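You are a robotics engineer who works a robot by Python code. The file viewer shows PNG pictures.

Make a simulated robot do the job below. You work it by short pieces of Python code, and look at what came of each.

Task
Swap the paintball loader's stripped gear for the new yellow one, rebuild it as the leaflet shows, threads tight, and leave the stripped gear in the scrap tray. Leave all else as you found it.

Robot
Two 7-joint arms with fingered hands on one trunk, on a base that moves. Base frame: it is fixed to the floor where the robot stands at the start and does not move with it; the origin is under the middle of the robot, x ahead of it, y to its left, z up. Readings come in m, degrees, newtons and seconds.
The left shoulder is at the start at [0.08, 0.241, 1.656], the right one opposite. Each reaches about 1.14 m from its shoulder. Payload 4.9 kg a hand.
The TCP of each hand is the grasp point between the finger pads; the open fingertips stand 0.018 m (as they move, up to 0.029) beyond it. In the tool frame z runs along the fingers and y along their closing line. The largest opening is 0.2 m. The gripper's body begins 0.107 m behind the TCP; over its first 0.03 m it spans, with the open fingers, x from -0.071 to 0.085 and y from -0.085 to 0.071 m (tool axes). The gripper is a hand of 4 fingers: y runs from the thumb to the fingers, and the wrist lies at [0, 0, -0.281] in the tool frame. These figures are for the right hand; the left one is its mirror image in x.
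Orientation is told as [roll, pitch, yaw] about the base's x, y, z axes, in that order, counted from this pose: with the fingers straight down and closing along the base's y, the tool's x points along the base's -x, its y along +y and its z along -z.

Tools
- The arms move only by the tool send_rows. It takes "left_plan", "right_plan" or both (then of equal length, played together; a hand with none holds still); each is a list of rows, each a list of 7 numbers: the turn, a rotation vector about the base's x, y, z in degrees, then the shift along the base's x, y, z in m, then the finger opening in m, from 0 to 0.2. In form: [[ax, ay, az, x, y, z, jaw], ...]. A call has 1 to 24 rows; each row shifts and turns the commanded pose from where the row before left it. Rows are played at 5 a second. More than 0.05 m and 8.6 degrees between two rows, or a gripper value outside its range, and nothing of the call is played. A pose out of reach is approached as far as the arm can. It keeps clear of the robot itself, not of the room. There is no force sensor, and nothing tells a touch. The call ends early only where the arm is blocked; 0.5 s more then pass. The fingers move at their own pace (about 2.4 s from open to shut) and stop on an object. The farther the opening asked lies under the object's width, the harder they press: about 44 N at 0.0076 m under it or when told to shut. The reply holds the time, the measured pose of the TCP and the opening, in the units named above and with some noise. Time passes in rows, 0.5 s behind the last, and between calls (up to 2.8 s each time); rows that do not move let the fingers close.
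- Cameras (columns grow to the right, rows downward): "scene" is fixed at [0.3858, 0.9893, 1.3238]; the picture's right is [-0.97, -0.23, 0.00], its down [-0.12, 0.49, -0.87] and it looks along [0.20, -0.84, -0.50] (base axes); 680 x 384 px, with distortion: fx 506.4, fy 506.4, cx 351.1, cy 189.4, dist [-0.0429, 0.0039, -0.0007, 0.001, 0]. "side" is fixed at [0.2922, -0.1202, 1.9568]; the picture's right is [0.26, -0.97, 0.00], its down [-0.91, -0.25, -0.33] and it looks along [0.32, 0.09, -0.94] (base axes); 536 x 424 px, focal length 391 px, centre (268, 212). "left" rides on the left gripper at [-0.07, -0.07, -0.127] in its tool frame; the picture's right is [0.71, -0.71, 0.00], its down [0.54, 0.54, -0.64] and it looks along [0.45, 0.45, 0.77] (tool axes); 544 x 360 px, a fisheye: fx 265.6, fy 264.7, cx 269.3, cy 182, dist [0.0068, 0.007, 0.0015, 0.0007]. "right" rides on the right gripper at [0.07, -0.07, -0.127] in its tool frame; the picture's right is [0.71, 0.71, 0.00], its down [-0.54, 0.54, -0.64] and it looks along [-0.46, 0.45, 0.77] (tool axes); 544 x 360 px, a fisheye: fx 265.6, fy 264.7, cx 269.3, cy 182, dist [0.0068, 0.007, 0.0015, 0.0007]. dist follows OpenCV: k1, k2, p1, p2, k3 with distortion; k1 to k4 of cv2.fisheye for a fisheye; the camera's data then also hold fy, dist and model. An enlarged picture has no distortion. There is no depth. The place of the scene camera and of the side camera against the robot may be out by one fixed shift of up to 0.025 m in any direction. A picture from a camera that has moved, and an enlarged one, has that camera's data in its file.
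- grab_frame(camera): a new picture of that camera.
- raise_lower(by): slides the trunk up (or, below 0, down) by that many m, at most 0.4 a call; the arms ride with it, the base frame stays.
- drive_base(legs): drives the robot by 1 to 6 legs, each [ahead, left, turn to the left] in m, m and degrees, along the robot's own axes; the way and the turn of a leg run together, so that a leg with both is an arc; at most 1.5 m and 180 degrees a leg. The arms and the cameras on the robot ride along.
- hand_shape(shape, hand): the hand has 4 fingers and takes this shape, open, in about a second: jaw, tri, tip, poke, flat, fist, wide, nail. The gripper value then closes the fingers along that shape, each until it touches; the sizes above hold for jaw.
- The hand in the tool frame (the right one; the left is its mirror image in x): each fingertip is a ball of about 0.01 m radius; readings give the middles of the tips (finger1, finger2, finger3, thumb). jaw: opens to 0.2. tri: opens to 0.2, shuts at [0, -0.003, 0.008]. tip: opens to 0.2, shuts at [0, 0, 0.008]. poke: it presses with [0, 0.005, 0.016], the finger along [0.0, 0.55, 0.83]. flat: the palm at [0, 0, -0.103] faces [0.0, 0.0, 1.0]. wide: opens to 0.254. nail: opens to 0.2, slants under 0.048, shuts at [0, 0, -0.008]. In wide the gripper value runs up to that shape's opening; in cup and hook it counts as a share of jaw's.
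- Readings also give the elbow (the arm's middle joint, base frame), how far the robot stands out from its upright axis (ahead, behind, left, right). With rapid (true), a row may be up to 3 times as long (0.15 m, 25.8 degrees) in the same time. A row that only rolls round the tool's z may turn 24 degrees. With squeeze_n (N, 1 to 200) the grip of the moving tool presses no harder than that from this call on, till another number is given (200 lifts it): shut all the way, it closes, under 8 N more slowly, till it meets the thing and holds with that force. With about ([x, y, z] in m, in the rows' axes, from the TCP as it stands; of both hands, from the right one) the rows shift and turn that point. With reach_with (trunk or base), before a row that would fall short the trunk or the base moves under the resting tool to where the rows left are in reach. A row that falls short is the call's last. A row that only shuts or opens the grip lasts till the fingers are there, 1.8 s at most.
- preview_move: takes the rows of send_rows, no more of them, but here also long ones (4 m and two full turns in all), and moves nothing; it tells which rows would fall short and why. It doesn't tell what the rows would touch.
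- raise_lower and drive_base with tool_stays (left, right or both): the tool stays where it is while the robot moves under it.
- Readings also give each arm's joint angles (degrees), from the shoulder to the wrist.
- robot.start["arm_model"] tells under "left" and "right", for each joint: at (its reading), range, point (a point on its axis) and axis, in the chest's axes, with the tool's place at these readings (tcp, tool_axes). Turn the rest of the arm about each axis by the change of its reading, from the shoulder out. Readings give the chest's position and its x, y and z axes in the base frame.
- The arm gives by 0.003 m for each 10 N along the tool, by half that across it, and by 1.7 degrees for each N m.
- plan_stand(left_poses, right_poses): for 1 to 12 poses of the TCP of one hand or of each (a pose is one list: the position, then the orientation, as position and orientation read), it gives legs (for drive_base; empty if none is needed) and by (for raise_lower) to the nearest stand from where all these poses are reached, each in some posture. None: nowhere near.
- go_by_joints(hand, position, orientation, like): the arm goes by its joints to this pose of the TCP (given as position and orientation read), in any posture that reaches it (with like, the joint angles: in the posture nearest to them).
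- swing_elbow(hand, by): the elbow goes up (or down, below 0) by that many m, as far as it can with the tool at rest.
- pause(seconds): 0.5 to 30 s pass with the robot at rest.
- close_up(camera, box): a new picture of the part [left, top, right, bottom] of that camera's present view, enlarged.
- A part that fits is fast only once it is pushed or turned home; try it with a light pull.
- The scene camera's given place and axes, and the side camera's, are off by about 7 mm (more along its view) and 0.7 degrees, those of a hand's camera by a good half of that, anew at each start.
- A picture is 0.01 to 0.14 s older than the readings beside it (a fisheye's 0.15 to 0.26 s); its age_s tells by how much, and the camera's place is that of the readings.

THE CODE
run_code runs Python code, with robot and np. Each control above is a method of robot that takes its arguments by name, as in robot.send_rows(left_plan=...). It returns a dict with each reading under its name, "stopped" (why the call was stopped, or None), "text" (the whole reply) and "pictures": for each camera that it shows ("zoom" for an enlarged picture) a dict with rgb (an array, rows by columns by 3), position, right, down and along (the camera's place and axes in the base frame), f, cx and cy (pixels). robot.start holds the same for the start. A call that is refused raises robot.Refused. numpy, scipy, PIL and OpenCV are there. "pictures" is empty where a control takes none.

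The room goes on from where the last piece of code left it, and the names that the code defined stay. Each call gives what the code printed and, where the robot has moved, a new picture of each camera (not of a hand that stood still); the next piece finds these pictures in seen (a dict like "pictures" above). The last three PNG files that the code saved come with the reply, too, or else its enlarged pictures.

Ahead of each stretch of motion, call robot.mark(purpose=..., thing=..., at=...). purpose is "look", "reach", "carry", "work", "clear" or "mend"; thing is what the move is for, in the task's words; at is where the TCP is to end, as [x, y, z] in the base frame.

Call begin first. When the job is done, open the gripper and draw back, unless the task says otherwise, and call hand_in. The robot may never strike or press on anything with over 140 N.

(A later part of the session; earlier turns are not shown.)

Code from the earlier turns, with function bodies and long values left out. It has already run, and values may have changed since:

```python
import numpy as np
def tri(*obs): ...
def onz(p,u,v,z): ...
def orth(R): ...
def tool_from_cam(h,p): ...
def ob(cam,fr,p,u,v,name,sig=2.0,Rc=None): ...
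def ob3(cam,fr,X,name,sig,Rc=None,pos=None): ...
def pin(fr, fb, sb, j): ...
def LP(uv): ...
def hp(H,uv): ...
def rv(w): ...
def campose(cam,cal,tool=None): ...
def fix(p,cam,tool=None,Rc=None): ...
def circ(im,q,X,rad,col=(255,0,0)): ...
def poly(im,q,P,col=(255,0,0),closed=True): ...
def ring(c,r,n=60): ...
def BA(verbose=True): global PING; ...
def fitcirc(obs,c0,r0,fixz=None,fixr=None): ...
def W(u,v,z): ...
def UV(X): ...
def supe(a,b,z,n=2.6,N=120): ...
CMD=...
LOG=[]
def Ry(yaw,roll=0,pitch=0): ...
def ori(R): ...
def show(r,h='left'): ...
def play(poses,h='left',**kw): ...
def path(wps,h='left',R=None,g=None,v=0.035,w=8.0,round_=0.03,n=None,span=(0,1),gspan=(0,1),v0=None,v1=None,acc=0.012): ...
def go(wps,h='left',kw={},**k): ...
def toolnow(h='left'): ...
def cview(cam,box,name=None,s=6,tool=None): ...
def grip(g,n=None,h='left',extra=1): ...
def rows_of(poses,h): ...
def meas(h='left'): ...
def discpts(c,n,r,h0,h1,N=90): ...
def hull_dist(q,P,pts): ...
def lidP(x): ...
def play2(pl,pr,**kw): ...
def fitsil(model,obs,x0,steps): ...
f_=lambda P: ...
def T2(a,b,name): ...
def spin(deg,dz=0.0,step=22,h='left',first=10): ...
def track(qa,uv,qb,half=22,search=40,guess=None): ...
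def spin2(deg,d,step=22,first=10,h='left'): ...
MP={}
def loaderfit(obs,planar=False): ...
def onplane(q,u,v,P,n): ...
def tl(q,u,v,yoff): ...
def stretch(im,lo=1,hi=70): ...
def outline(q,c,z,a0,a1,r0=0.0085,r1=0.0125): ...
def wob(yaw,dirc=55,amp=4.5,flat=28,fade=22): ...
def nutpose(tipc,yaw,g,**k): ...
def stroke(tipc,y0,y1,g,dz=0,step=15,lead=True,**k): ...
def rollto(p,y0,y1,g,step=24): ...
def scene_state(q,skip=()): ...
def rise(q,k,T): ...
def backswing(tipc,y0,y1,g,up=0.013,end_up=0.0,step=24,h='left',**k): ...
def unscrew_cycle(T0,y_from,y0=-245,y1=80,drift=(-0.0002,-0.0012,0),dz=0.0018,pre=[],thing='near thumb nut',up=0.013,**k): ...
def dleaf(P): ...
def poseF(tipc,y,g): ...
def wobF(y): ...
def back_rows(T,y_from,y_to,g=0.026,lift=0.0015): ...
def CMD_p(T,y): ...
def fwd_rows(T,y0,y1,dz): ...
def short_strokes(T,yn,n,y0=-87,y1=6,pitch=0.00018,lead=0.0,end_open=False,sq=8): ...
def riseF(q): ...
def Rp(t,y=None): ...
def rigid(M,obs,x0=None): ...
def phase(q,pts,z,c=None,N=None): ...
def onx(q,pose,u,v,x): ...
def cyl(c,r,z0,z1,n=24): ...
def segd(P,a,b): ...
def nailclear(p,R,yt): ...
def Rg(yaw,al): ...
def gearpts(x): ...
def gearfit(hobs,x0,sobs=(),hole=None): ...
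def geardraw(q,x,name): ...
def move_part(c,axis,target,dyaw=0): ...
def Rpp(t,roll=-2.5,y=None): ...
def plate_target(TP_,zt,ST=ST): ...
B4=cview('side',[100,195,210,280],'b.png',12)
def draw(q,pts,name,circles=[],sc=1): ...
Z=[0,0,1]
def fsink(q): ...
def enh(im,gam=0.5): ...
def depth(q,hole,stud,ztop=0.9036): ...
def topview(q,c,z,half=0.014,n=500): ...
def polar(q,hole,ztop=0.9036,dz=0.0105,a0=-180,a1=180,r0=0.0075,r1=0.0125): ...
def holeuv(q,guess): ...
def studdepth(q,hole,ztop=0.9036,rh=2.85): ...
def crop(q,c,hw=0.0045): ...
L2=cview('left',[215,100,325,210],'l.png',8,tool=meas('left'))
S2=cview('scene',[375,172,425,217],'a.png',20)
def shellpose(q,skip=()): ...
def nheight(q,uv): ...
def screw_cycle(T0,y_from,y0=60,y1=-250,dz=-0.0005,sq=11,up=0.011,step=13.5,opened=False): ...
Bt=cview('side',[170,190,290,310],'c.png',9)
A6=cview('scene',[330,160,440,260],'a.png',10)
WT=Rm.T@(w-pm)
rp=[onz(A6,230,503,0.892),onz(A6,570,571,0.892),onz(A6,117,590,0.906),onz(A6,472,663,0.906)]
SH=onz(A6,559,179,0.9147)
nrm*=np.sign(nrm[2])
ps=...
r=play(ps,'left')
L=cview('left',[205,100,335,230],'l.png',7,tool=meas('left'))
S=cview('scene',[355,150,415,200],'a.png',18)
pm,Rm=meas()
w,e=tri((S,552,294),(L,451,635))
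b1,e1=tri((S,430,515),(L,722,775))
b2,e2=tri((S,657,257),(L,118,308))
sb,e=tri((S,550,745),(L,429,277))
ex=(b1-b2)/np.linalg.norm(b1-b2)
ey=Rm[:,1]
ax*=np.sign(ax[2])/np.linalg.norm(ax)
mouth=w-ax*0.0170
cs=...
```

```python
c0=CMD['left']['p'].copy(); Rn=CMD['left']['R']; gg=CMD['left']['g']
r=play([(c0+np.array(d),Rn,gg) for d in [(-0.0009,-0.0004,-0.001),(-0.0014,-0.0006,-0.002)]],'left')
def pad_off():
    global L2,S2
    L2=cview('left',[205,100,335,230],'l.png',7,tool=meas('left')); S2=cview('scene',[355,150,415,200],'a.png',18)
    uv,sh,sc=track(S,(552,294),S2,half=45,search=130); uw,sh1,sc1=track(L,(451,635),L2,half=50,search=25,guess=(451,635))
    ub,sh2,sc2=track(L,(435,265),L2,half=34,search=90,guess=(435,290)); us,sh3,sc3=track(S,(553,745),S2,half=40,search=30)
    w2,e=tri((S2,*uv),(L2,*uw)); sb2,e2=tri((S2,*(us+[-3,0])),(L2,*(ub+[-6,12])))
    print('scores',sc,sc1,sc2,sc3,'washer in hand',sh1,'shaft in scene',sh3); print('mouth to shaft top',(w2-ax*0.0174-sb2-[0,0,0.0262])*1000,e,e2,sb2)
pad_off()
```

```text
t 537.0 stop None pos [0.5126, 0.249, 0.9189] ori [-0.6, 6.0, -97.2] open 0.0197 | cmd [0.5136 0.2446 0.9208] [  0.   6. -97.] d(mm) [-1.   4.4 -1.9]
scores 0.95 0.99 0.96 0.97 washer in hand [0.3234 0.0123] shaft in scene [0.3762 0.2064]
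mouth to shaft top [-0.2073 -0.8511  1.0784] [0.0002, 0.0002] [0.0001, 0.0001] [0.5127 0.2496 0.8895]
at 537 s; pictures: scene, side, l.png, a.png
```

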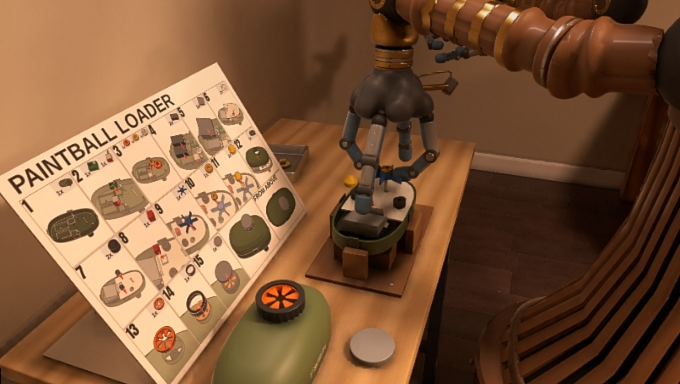

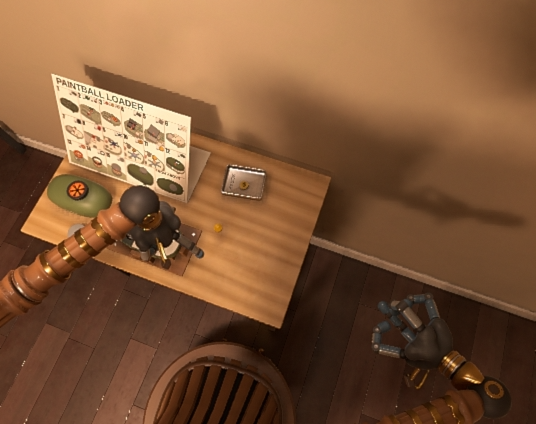

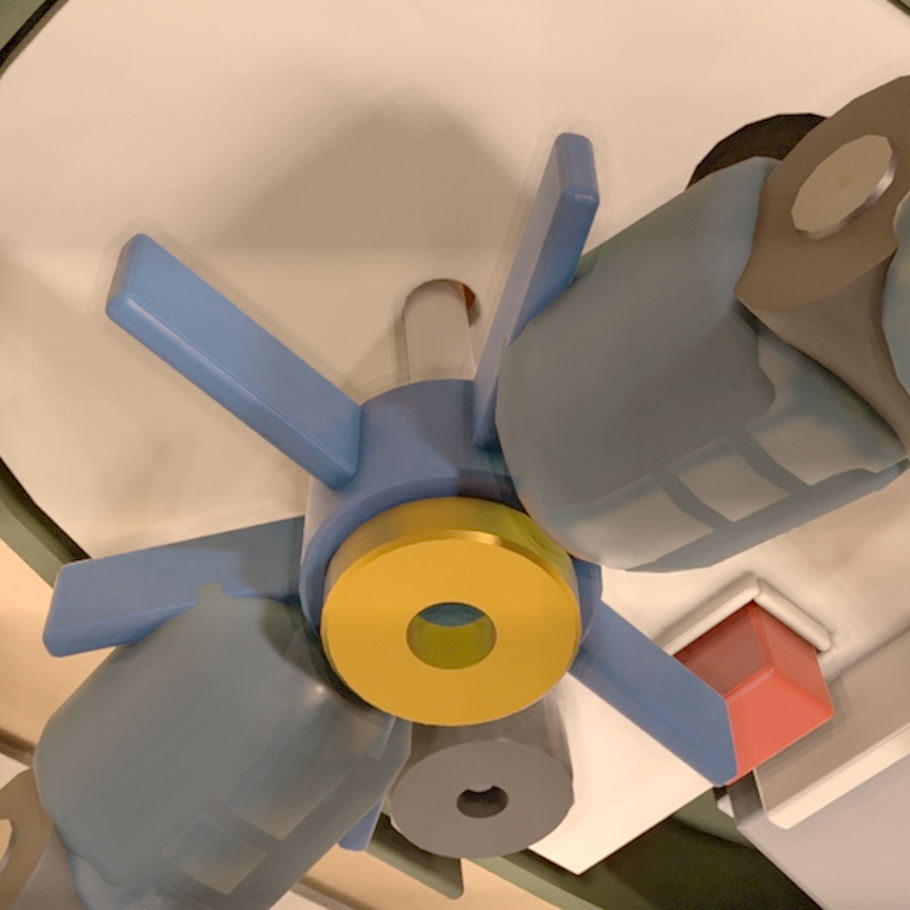

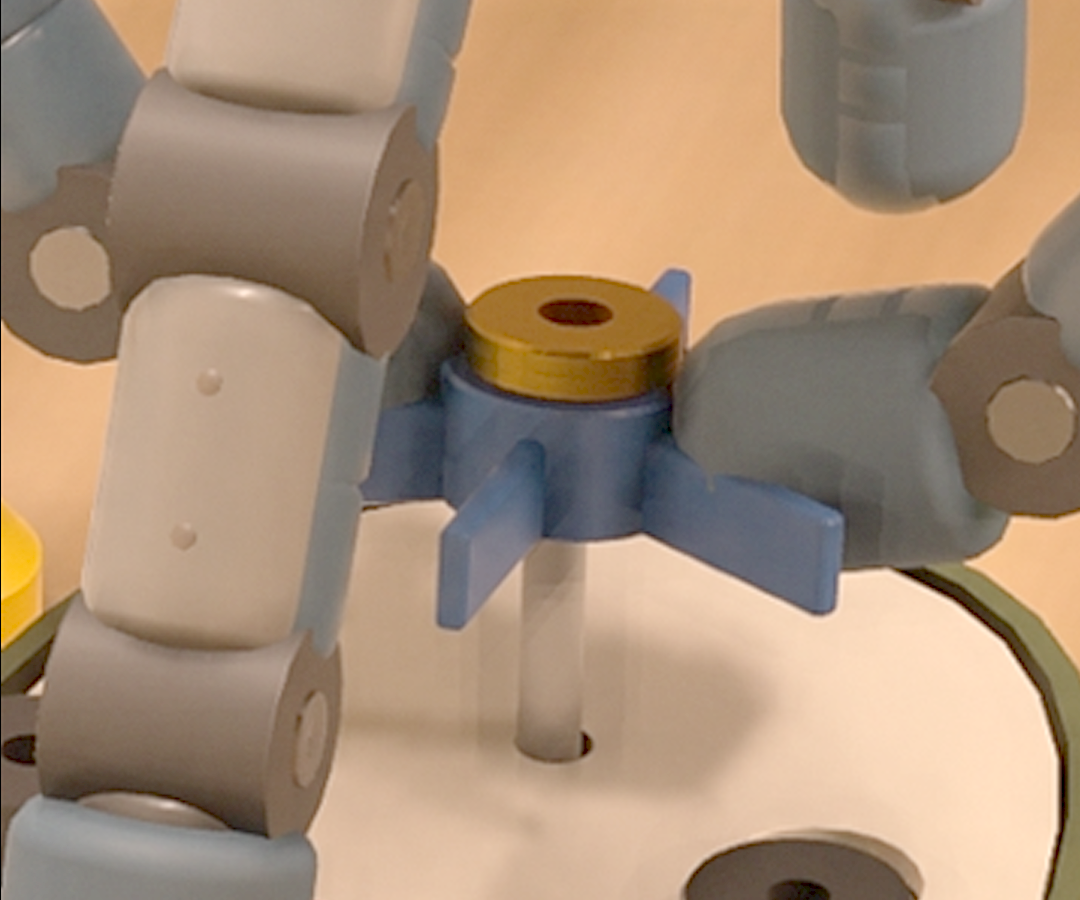

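```python
c0=CMD['left']['p'].copy()
r=play([(c0+np.array(d),Rn,gg) for d in [(0.0004,0.0007,-0.0005),(0.0004,0.0007,-0.002),(0.0004,0.0008,-0.004),(0.0004,0.0009,-0.006),(0.0004,0.001,-0.0078)]],'left'); print(r['left_fingertips'])
pad_off()
A=cview('scene',[330,160,440,260],'b.png',10)
```

```text
t 538.3 stop None pos [0.5136, 0.2487, 0.9108] ori [-0.1, 6.3, -97.1] open 0.0197 | cmd [0.514  0.2456 0.913 ] [  0.   6. -97.] d(mm) [-0.4  3.1 -2.2]
[[-0.1155, 0.0003, 0.0064], [-0.0007, 0.0198, -0.008], [0.1168, -0.0004, 0.0067], [0.0, -0.0189, -0.0085]]
scores 0.89 0.98 0.96 0.97 washer in hand [0.0327 0.1284] shaft in scene [0.3669 0.2192]
mouth to shaft top [ 0.1143  0.146  -5.8449] [0.0001, 0.0001] [0.0001, 0.0001] [0.5132 0.2481 0.8886]
at 538 s; pictures: scene, left, side, l.png, a.png, b.png
```

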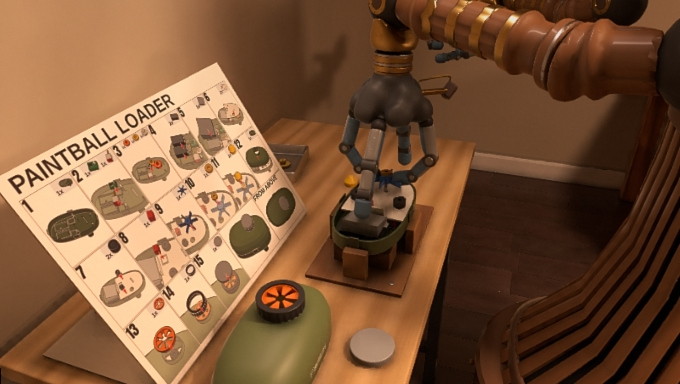

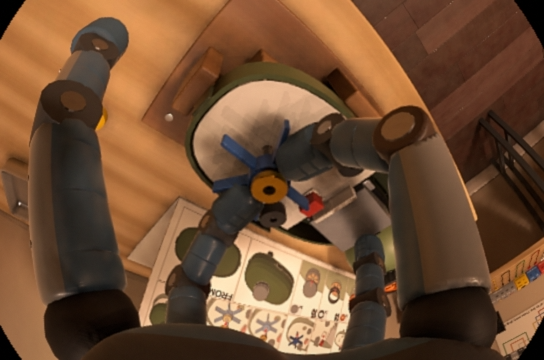

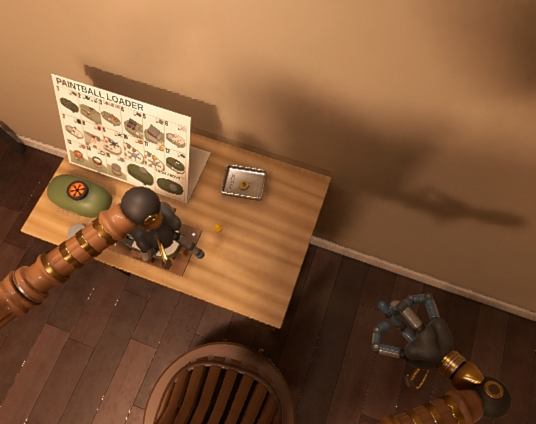

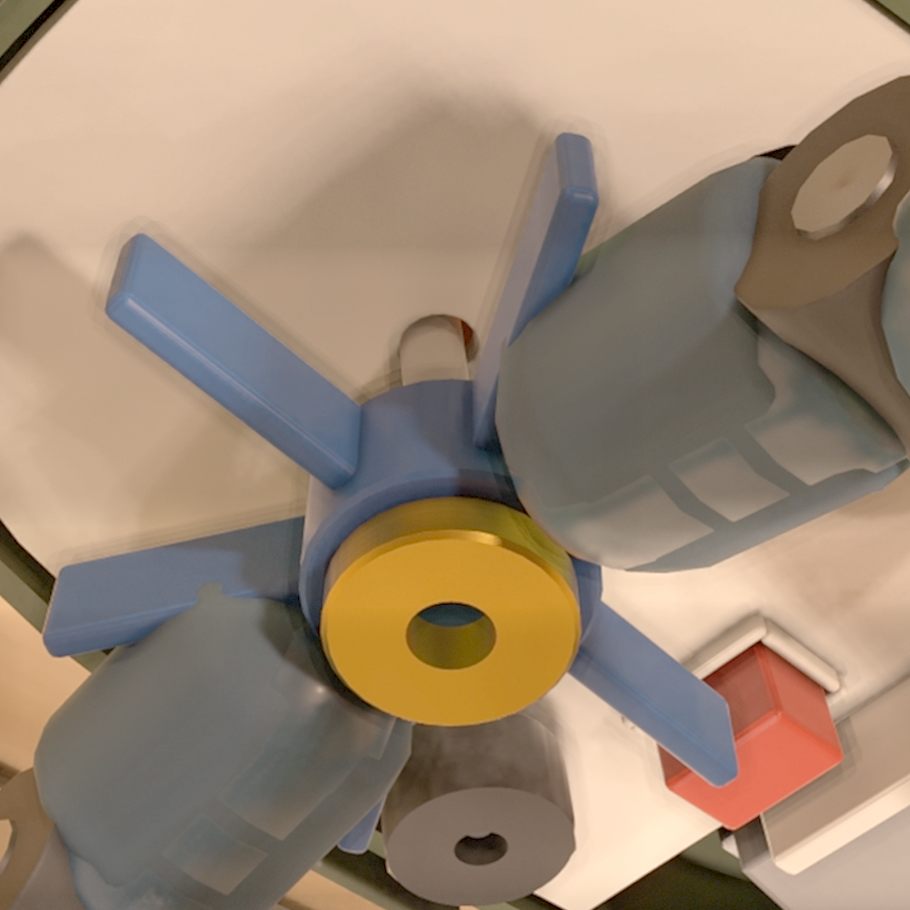

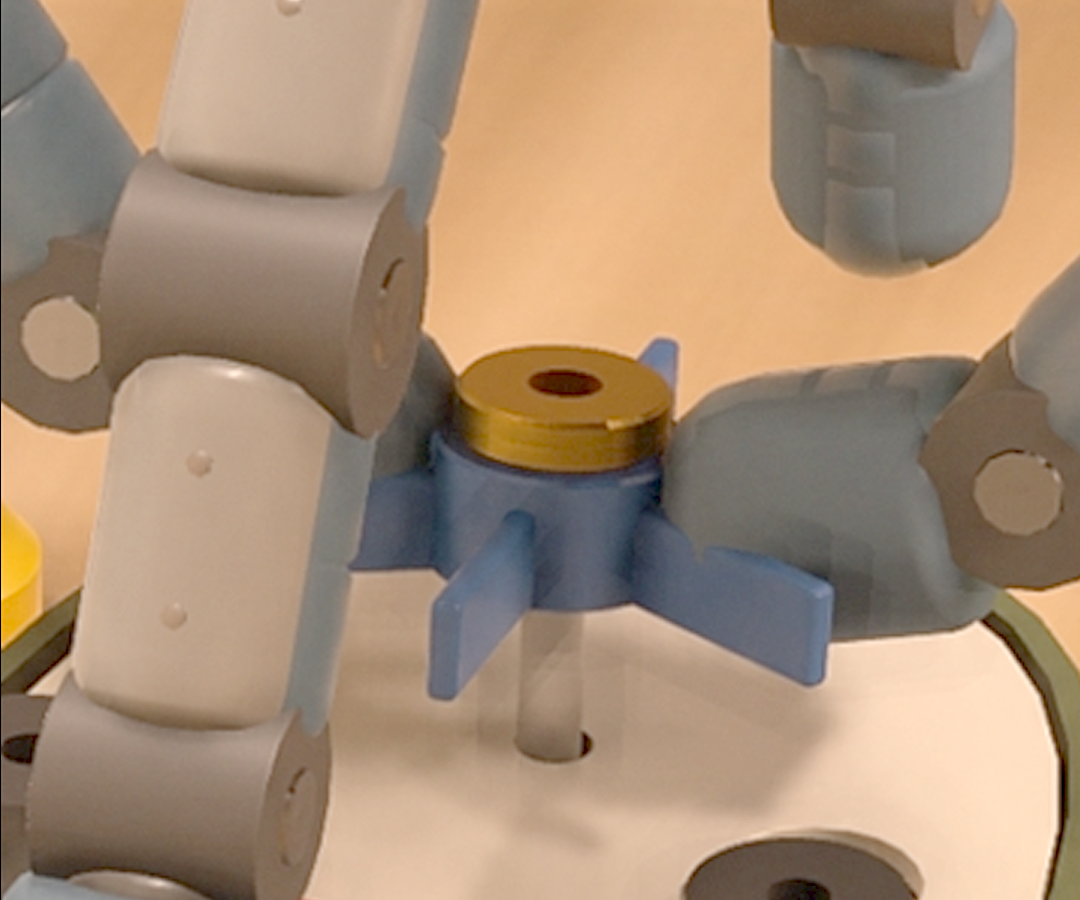

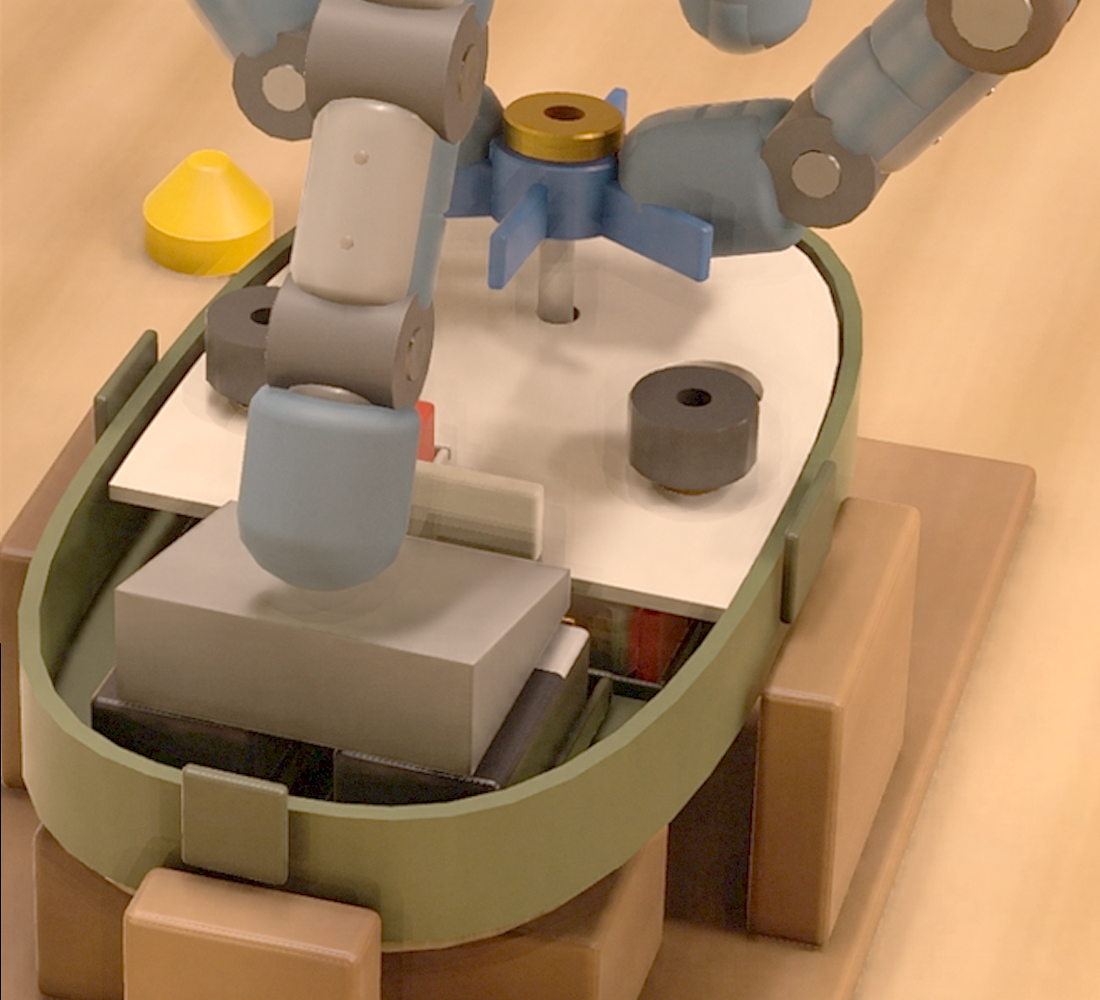

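```python
c0=CMD['left']['p'].copy()+[0,0.0001,-0.0014]
r=play([(c0,Rn,gg),(c0,Rn,0.0205),(c0,Rn,0.0205),(c0,Rn,0.0205)],'left'); print(r['left_fingertips'])
L2=cview('left',[205,100,335,230],'l.png',7,tool=meas('left'))
A=cview('scene',[330,160,440,260],'b.png',10)
```

```text
t 539.4 stop None pos [0.5124, 0.2482, 0.9102] ori [0.0, 6.4, -97.1] open 0.0207 | cmd [0.514  0.2457 0.9116] [  0.   6. -97.] d(mm) [-1.6  2.5 -1.4]
[[-0.1155, 0.0003, 0.0064], [0.0, 0.0212, -0.0079], [0.1168, -0.0004, 0.0067], [-0.0001, -0.02, -0.0069]]
at 540 s; pictures: scene, side, l.png, b.png
```

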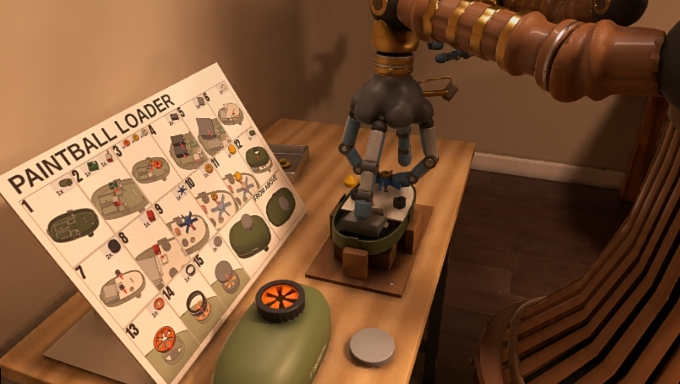

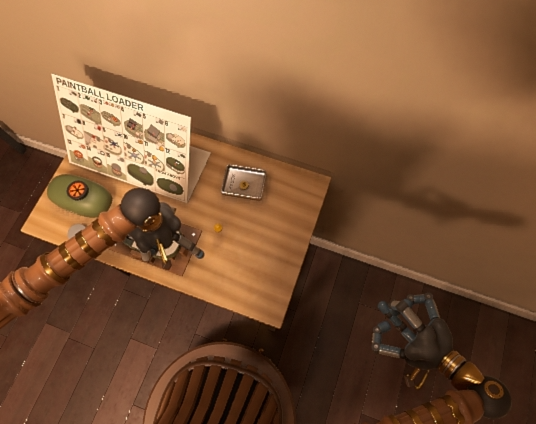

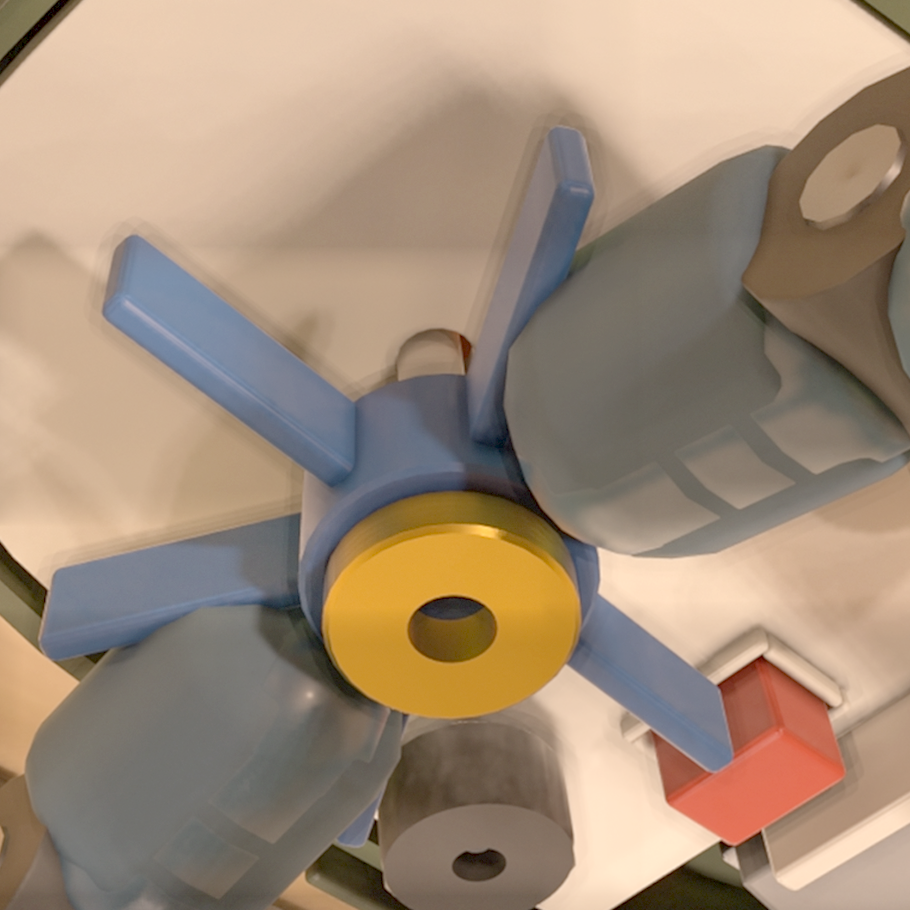

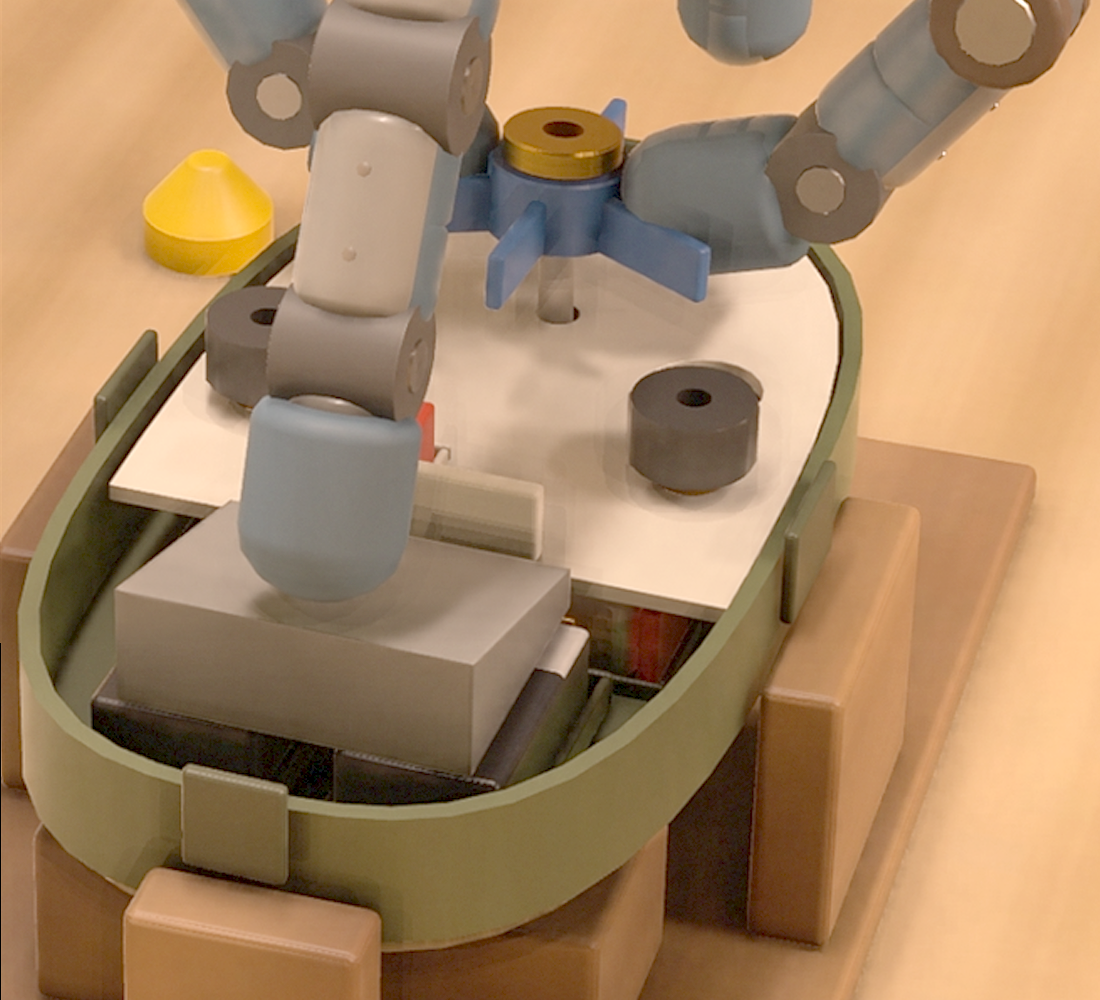

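```python
robot.mark(purpose='clear',thing='blue paddle with brass washer',at=[0.513,0.248,0.91])
r=play([(c0,Rn,0.036)],'left'); print(r['left_fingertips'])
L2=cview('left',[205,80,335,210],'l.png',7,tool=meas('left'))
A=cview('scene',[330,160,440,260],'b.png',10)
```

```text
t 540.6 stop None pos [0.5125, 0.2482, 0.9103] ori [0.0, 6.4, -97.1] open 0.0361 | cmd [0.514  0.2457 0.9116] [  0.   6. -97.] d(mm) [-1.5  2.5 -1.3]
[[-0.1453, 0.0005, -0.0132], [-0.0007, 0.0282, -0.0081], [0.1439, -0.0003, -0.0114], [0.0003, -0.0282, -0.0081]]
at 541 s; pictures: scene, left, side, l.png, b.png
```

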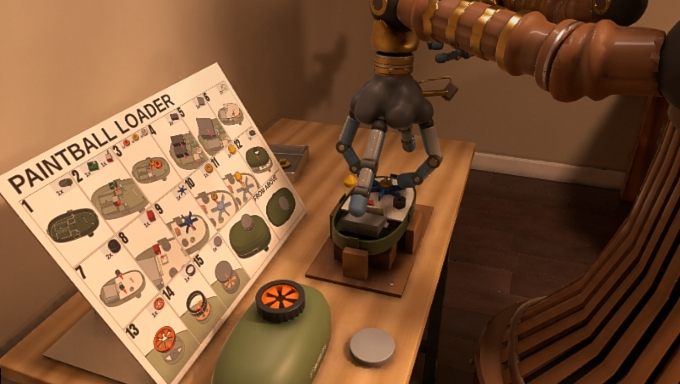

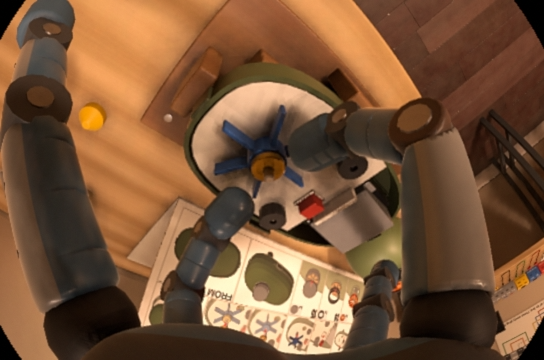

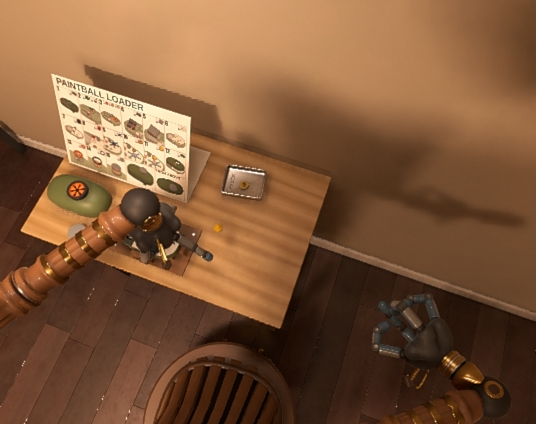

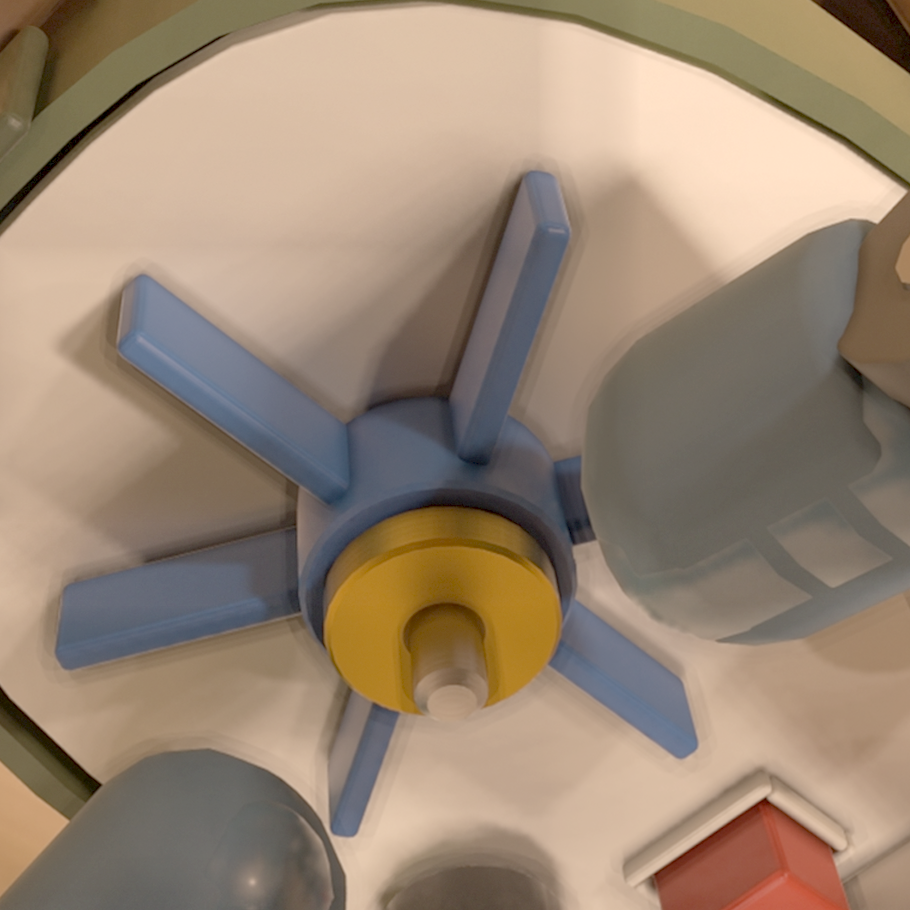

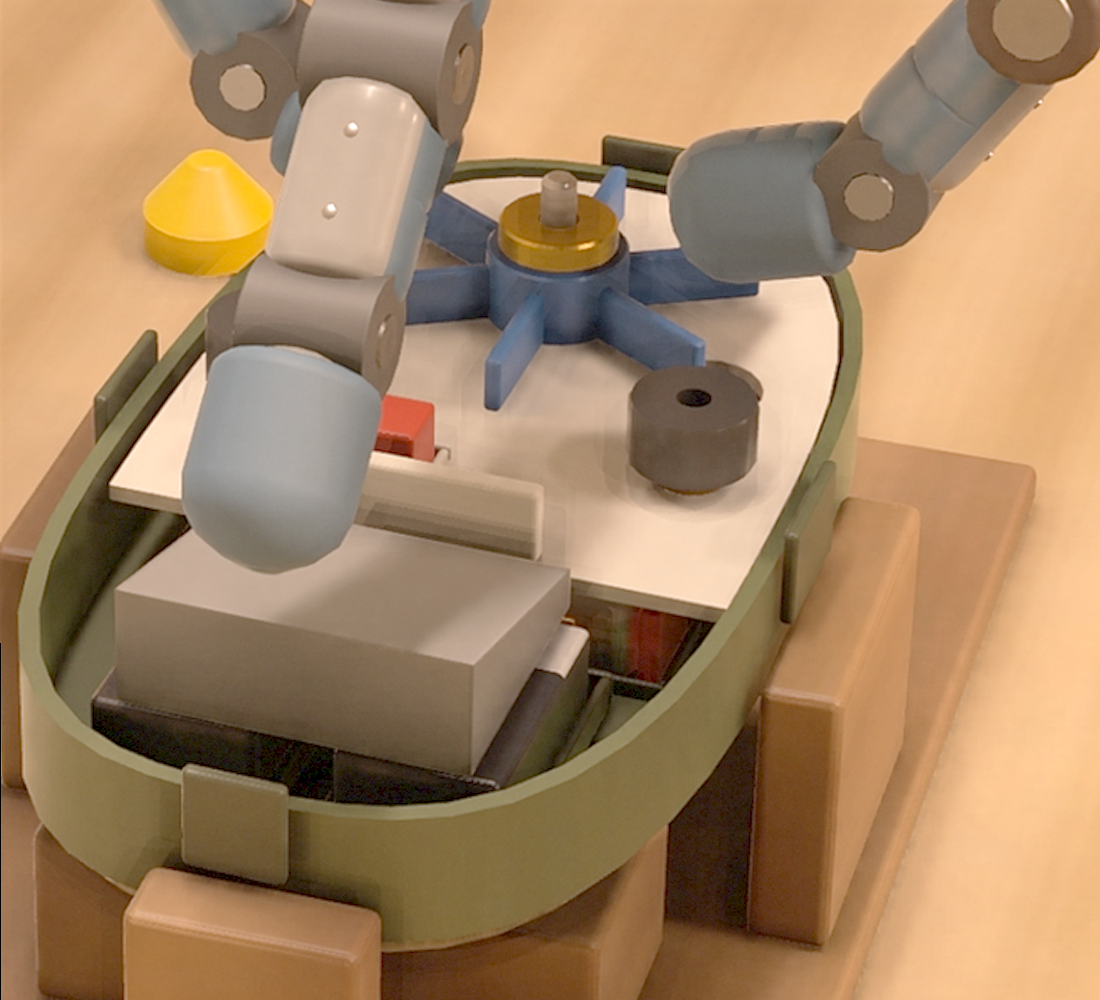

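```python
w2,e=tri((A,559,222),(L2,443,636)); st,e2=tri((A,559,178),(L2,453,701)); print('washer top',w2,e,'shaft top',st,e2,(st-w2)*1000)
for a,b in (((492,362),(687,750)),((614,170),(128,349))): print(tri((A,*a),(L2,*b)))
Lc_=cview('left',[62,87,122,147],'l.png',12,tool=meas('left'))
ct,e=tri((A,208,158),(Bt,427,329)); print('cone top',ct,e)
print('cone rim',fitcirc([(A,[(144,212),(272,212),(208,238),(165,232),(250,232)]),(Bt,[(393,340),(470,339),(431,302),(431,376)])],ct-[0,0,0.012],0.013))
print('cone foot',fitcirc([(A,[(147,248),(208,274),(170,268),(245,266)])],ct-[0,0,0.02],0.013,fixr=0.013))
for h,c,r_ in LOG:
    if h=='left' and 45<r_['time_s']<83: print(r_['time_s'],r_.get('left_shape'),c['p'].round(4),ori(c['R']).round(0),'g',round(c['g'],4),r_['left_position'],r_['left_opening'],r_['left_fingertips'][1])
```

```text
washer top [0.5134 0.2483 0.9068] [0.0005, 0.0005] shaft top [0.5134 0.2483 0.9149] [0.0002, 0.0002] [-0.0125 -0.0089  8.1659]
(array([0.5179, 0.2821, 0.8984]), [0.0002, 0.0002])
(array([0.5093, 0.214 , 0.8986]), [0.0001, 0.0001])
cone top [0.604  0.1225 0.8406] [0.0, 0.0]
cone rim (array([0.6041, 0.1223, 0.8295, 0.0131]), 0.00011)
cone foot (array([0.6273, 0.0302, 0.7669, 0.013 ]), 3e-05)
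47.2 jaw [0.589  0.546  0.9055] [  0.   0. -50.] g 0.076 [0.5887, 0.5482, 0.9059] 0.0758 [-0.0007, 0.0467, 0.0079]
50.6 jaw [0.5173 0.2463 0.9478] [  0.   0. 135.] g 0.042 [0.5164, 0.2464, 0.9461] 0.041 [-0.0005, 0.0304, 0.008]
51.6 jaw [0.5186 0.2482 0.9216] [  0.   0. 135.] g 0.038 [0.5185, 0.2502, 0.9215] 0.0377 [0.0002, 0.0282, 0.0074]
53.9 jaw [0.5186 0.2482 0.9216] [  0.   0. 135.] g 0.0 [0.5179, 0.2497, 0.9206] 0.0207 [-0.0007, 0.0209, 0.0083]
55.6 jaw [0.5186 0.2482 0.9223] [   0.    0. -125.] g 0.0 [0.5191, 0.2481, 0.9206] 0.0201 [0.0041, 0.0181, 0.0074]
58.1 jaw [0.5178 0.2485 0.922 ] [ 0.  0. 70.] g 0.0 [0.5195, 0.2483, 0.9242] 0.0201 [0.004, 0.024, 0.0091]
60.8 jaw [0.5178 0.2485 0.922 ] [ 0.  0. 70.] g 0.042 [0.5186, 0.2496, 0.9218] 0.0425 [0.0002, 0.0308, 0.0075]
66.0 jaw [0.5162 0.2472 0.9203] [0. 0. 3.] g 0.034 [0.5147, 0.2499, 0.9191] 0.0373 [-0.0005, 0.0248, 0.0065]
67.0 jaw [0.5162 0.2472 0.9203] [0. 0. 3.] g 0.0 [0.5151, 0.2488, 0.9204] 0.0299 [-0.0005, 0.0208, 0.0056]
69.3 jaw [0.5162 0.2472 0.9273] [0. 0. 3.] g 0.0 [0.5139, 0.2497, 0.9274] 0.0282 [-0.0004, 0.0185, 0.0043]
76.4 jaw [0.605  0.123  0.8395] [0. 0. 3.] g 0.042 [0.6039, 0.1245, 0.8382] 0.0429 [0.0008, 0.0302, 0.0077]
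78.6 jaw [0.53  0.225 0.985] [  0.   0. -25.] g 0.06 [0.5294, 0.2276, 0.9853] 0.0606 [0.0003, 0.0402, 0.008]
82.3 nail [0.516  0.2463 0.9448] [  0.   0. -96.] g 0.036 [0.5152, 0.2497, 0.9438] 0.05 [-0.0002, 0.0304, -0.0082]
at 541 s; pictures: l.png
```

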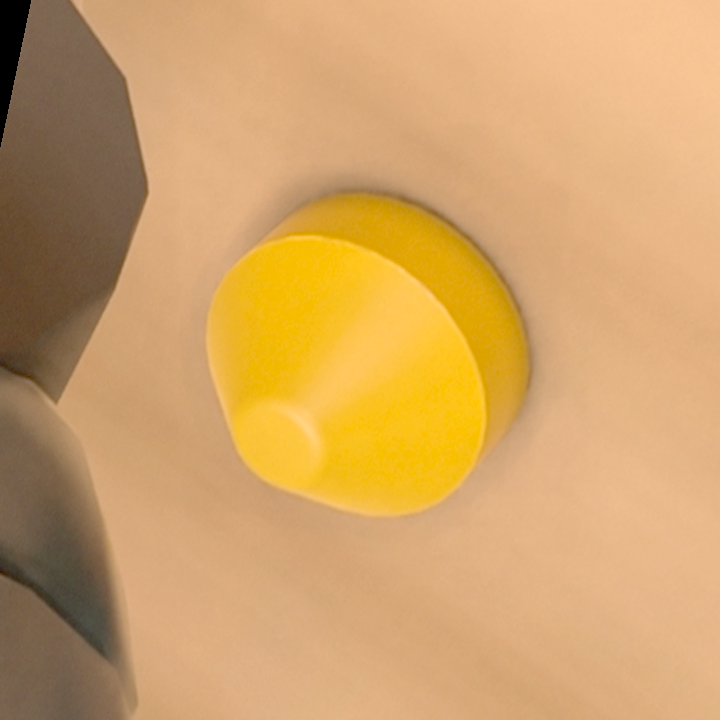

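```python
print([onz(B4,*u,0.83).round(3) for u in [(350,118),(1225,430),(988,975),(80,637)]], 'leaflet corner',onz(B4,1047,98,0.821).round(3))
robot.mark(purpose='reach',thing='yellow cone',at=[0.604,0.1223,0.824])
ps=path([(0.514,0.244,0.95),(0.605,0.1185,0.94),(0.605,0.1185,0.856)],R=Ry(-99),g=0.038+0.002,span=(0.15,0.7),gspan=(0,0.1),v=0.032)
print(len(ps)); r=play(ps,'left'); print(r['left_fingertips'])
L=cview('left',[205,100,335,230],'l.png',7,tool=meas('left'))
S=cview('scene',[320,155,380,205],'a.png',18)
```

```text
[array([0.604, 0.412, 0.83 ]), array([0.582, 0.166, 0.83 ]), array([0.435, 0.178, 0.83 ]), array([0.456, 0.426, 0.83 ])] leaflet corner [0.658 0.242 0.821]
10
t 543.1 stop None pos [0.6042, 0.121, 0.8545] ori [-0.2, 0.2, -98.9] open 0.0392 | cmd [0.605  0.1185 0.856 ] [  0.   0. -99.] d(mm) [-0.8  2.5 -1.5]
[[-0.1457, 0.0002, -0.0133], [0.0001, 0.0305, -0.0082], [0.1464, -0.0001, -0.0128], [-0.0007, -0.0299, -0.008]]
at 543 s; pictures: scene, left, side, l.png, a.png
```

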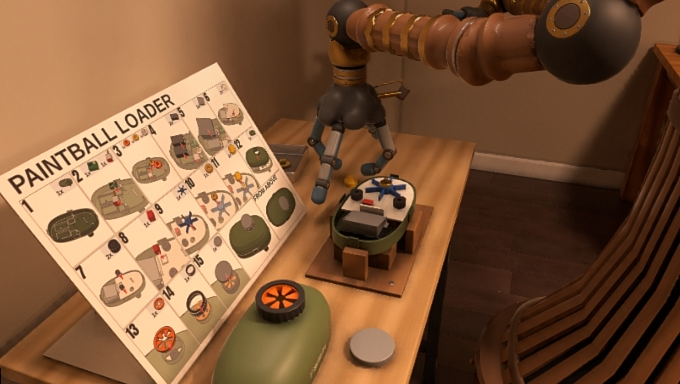

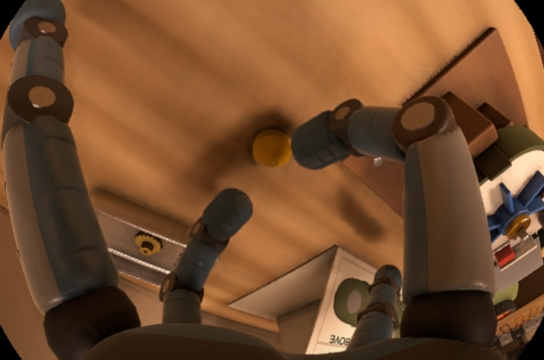

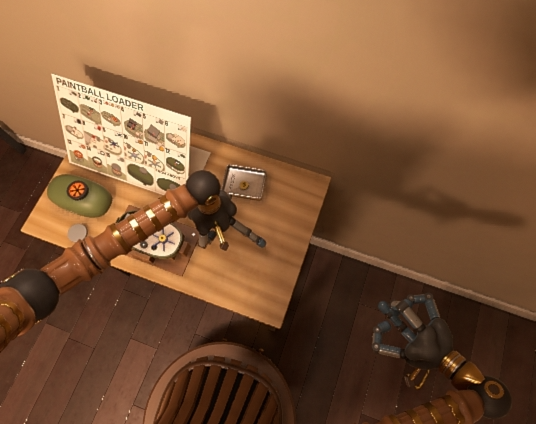

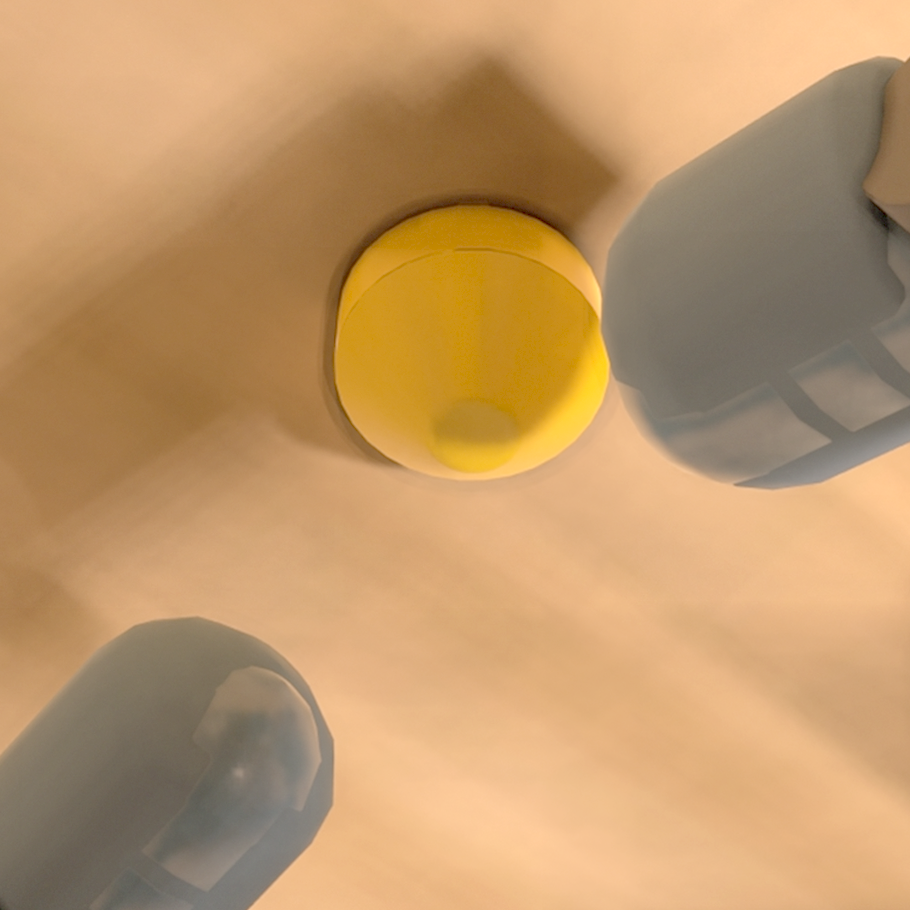

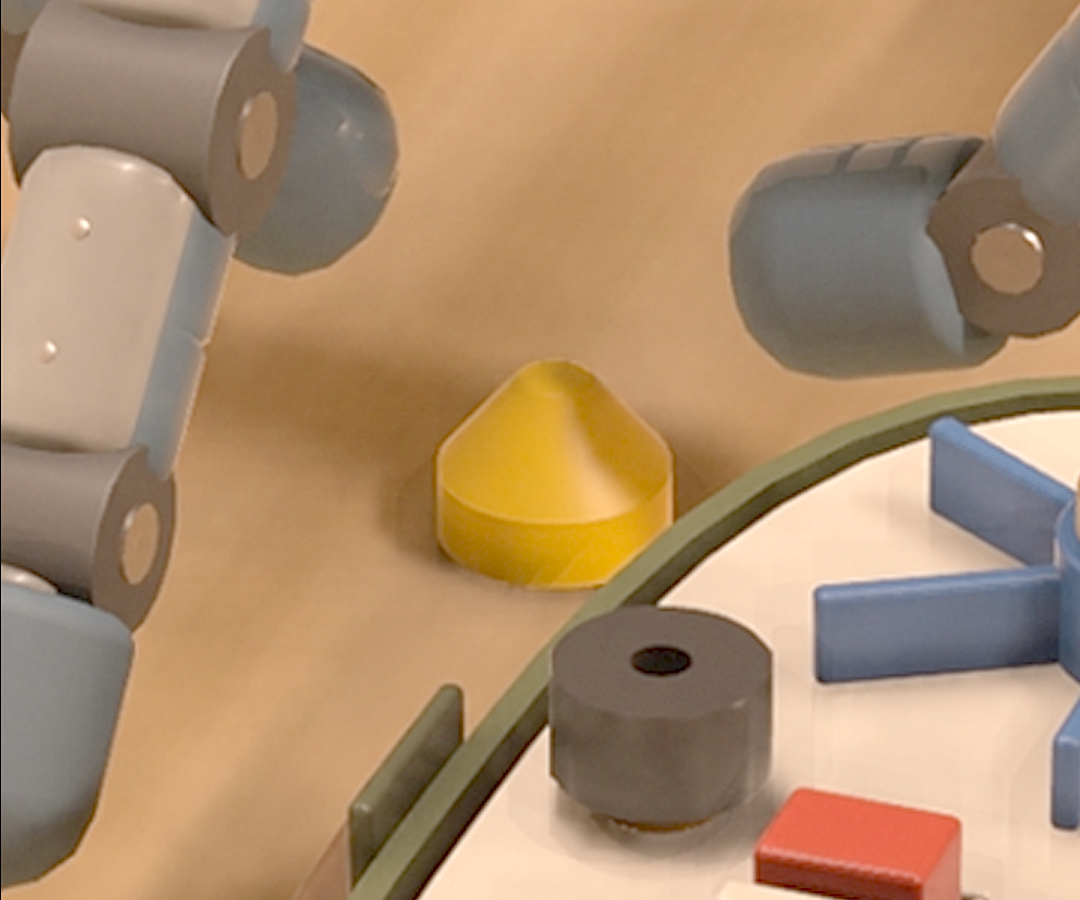

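```python
cr,e=fitcirc([(L,[(336,360),(470,249),(608,365),(470,479),(375,283),(570,285),(372,447),(572,447)]),(S,[(437,468),(673,470),(555,523),(480,512),(630,512)])],[0.604,0.1223,0.8295],0.013); print(cr,e)
ctp,e=tri((S,554,378),(L,474,436)); print(ctp,e)
pm,Rm=meas(); d=np.array([cr[0]-pm[0],cr[1]-pm[1],cr[2]-0.0065-pm[2]]); print(d)
c0=CMD['left']['p'].copy(); Rn=CMD['left']['R']; P=c0+d
r=play(path([(P[0],P[1],c0[2]-0.008),P],v=0.01,v0=0.005,v1=0.003,round_=0.005),'left')
L=cview('left',[205,100,335,230],'l.png',7,tool=meas('left')); pm,Rm=meas(); print(Rm.T@(cr[:3]-pm),r['left_fingertips'])
S=cview('scene',[320,155,380,205],'a.png',18)
```

```text
[0.6045 0.1237 0.8301 0.013 ] 0.00047
[0.6043 0.1235 0.841 ] [0.0005, 0.0005]
[ 0.0003  0.0027 -0.0309]
t 544.3 stop None pos [0.6038, 0.1238, 0.8232] ori [-0.2, 0.2, -98.9] open 0.0392 | cmd [0.6053 0.1212 0.8251] [  0.   0. -99.] d(mm) [-1.5  2.6 -1.9]
[ 0.      0.0007 -0.0069] [[-0.1457, 0.0002, -0.0133], [0.0001, 0.0305, -0.0082], [0.1464, -0.0001, -0.0128], [-0.0007, -0.0299, -0.008]]
at 544 s; pictures: scene, left, side, l.png, a.png
```

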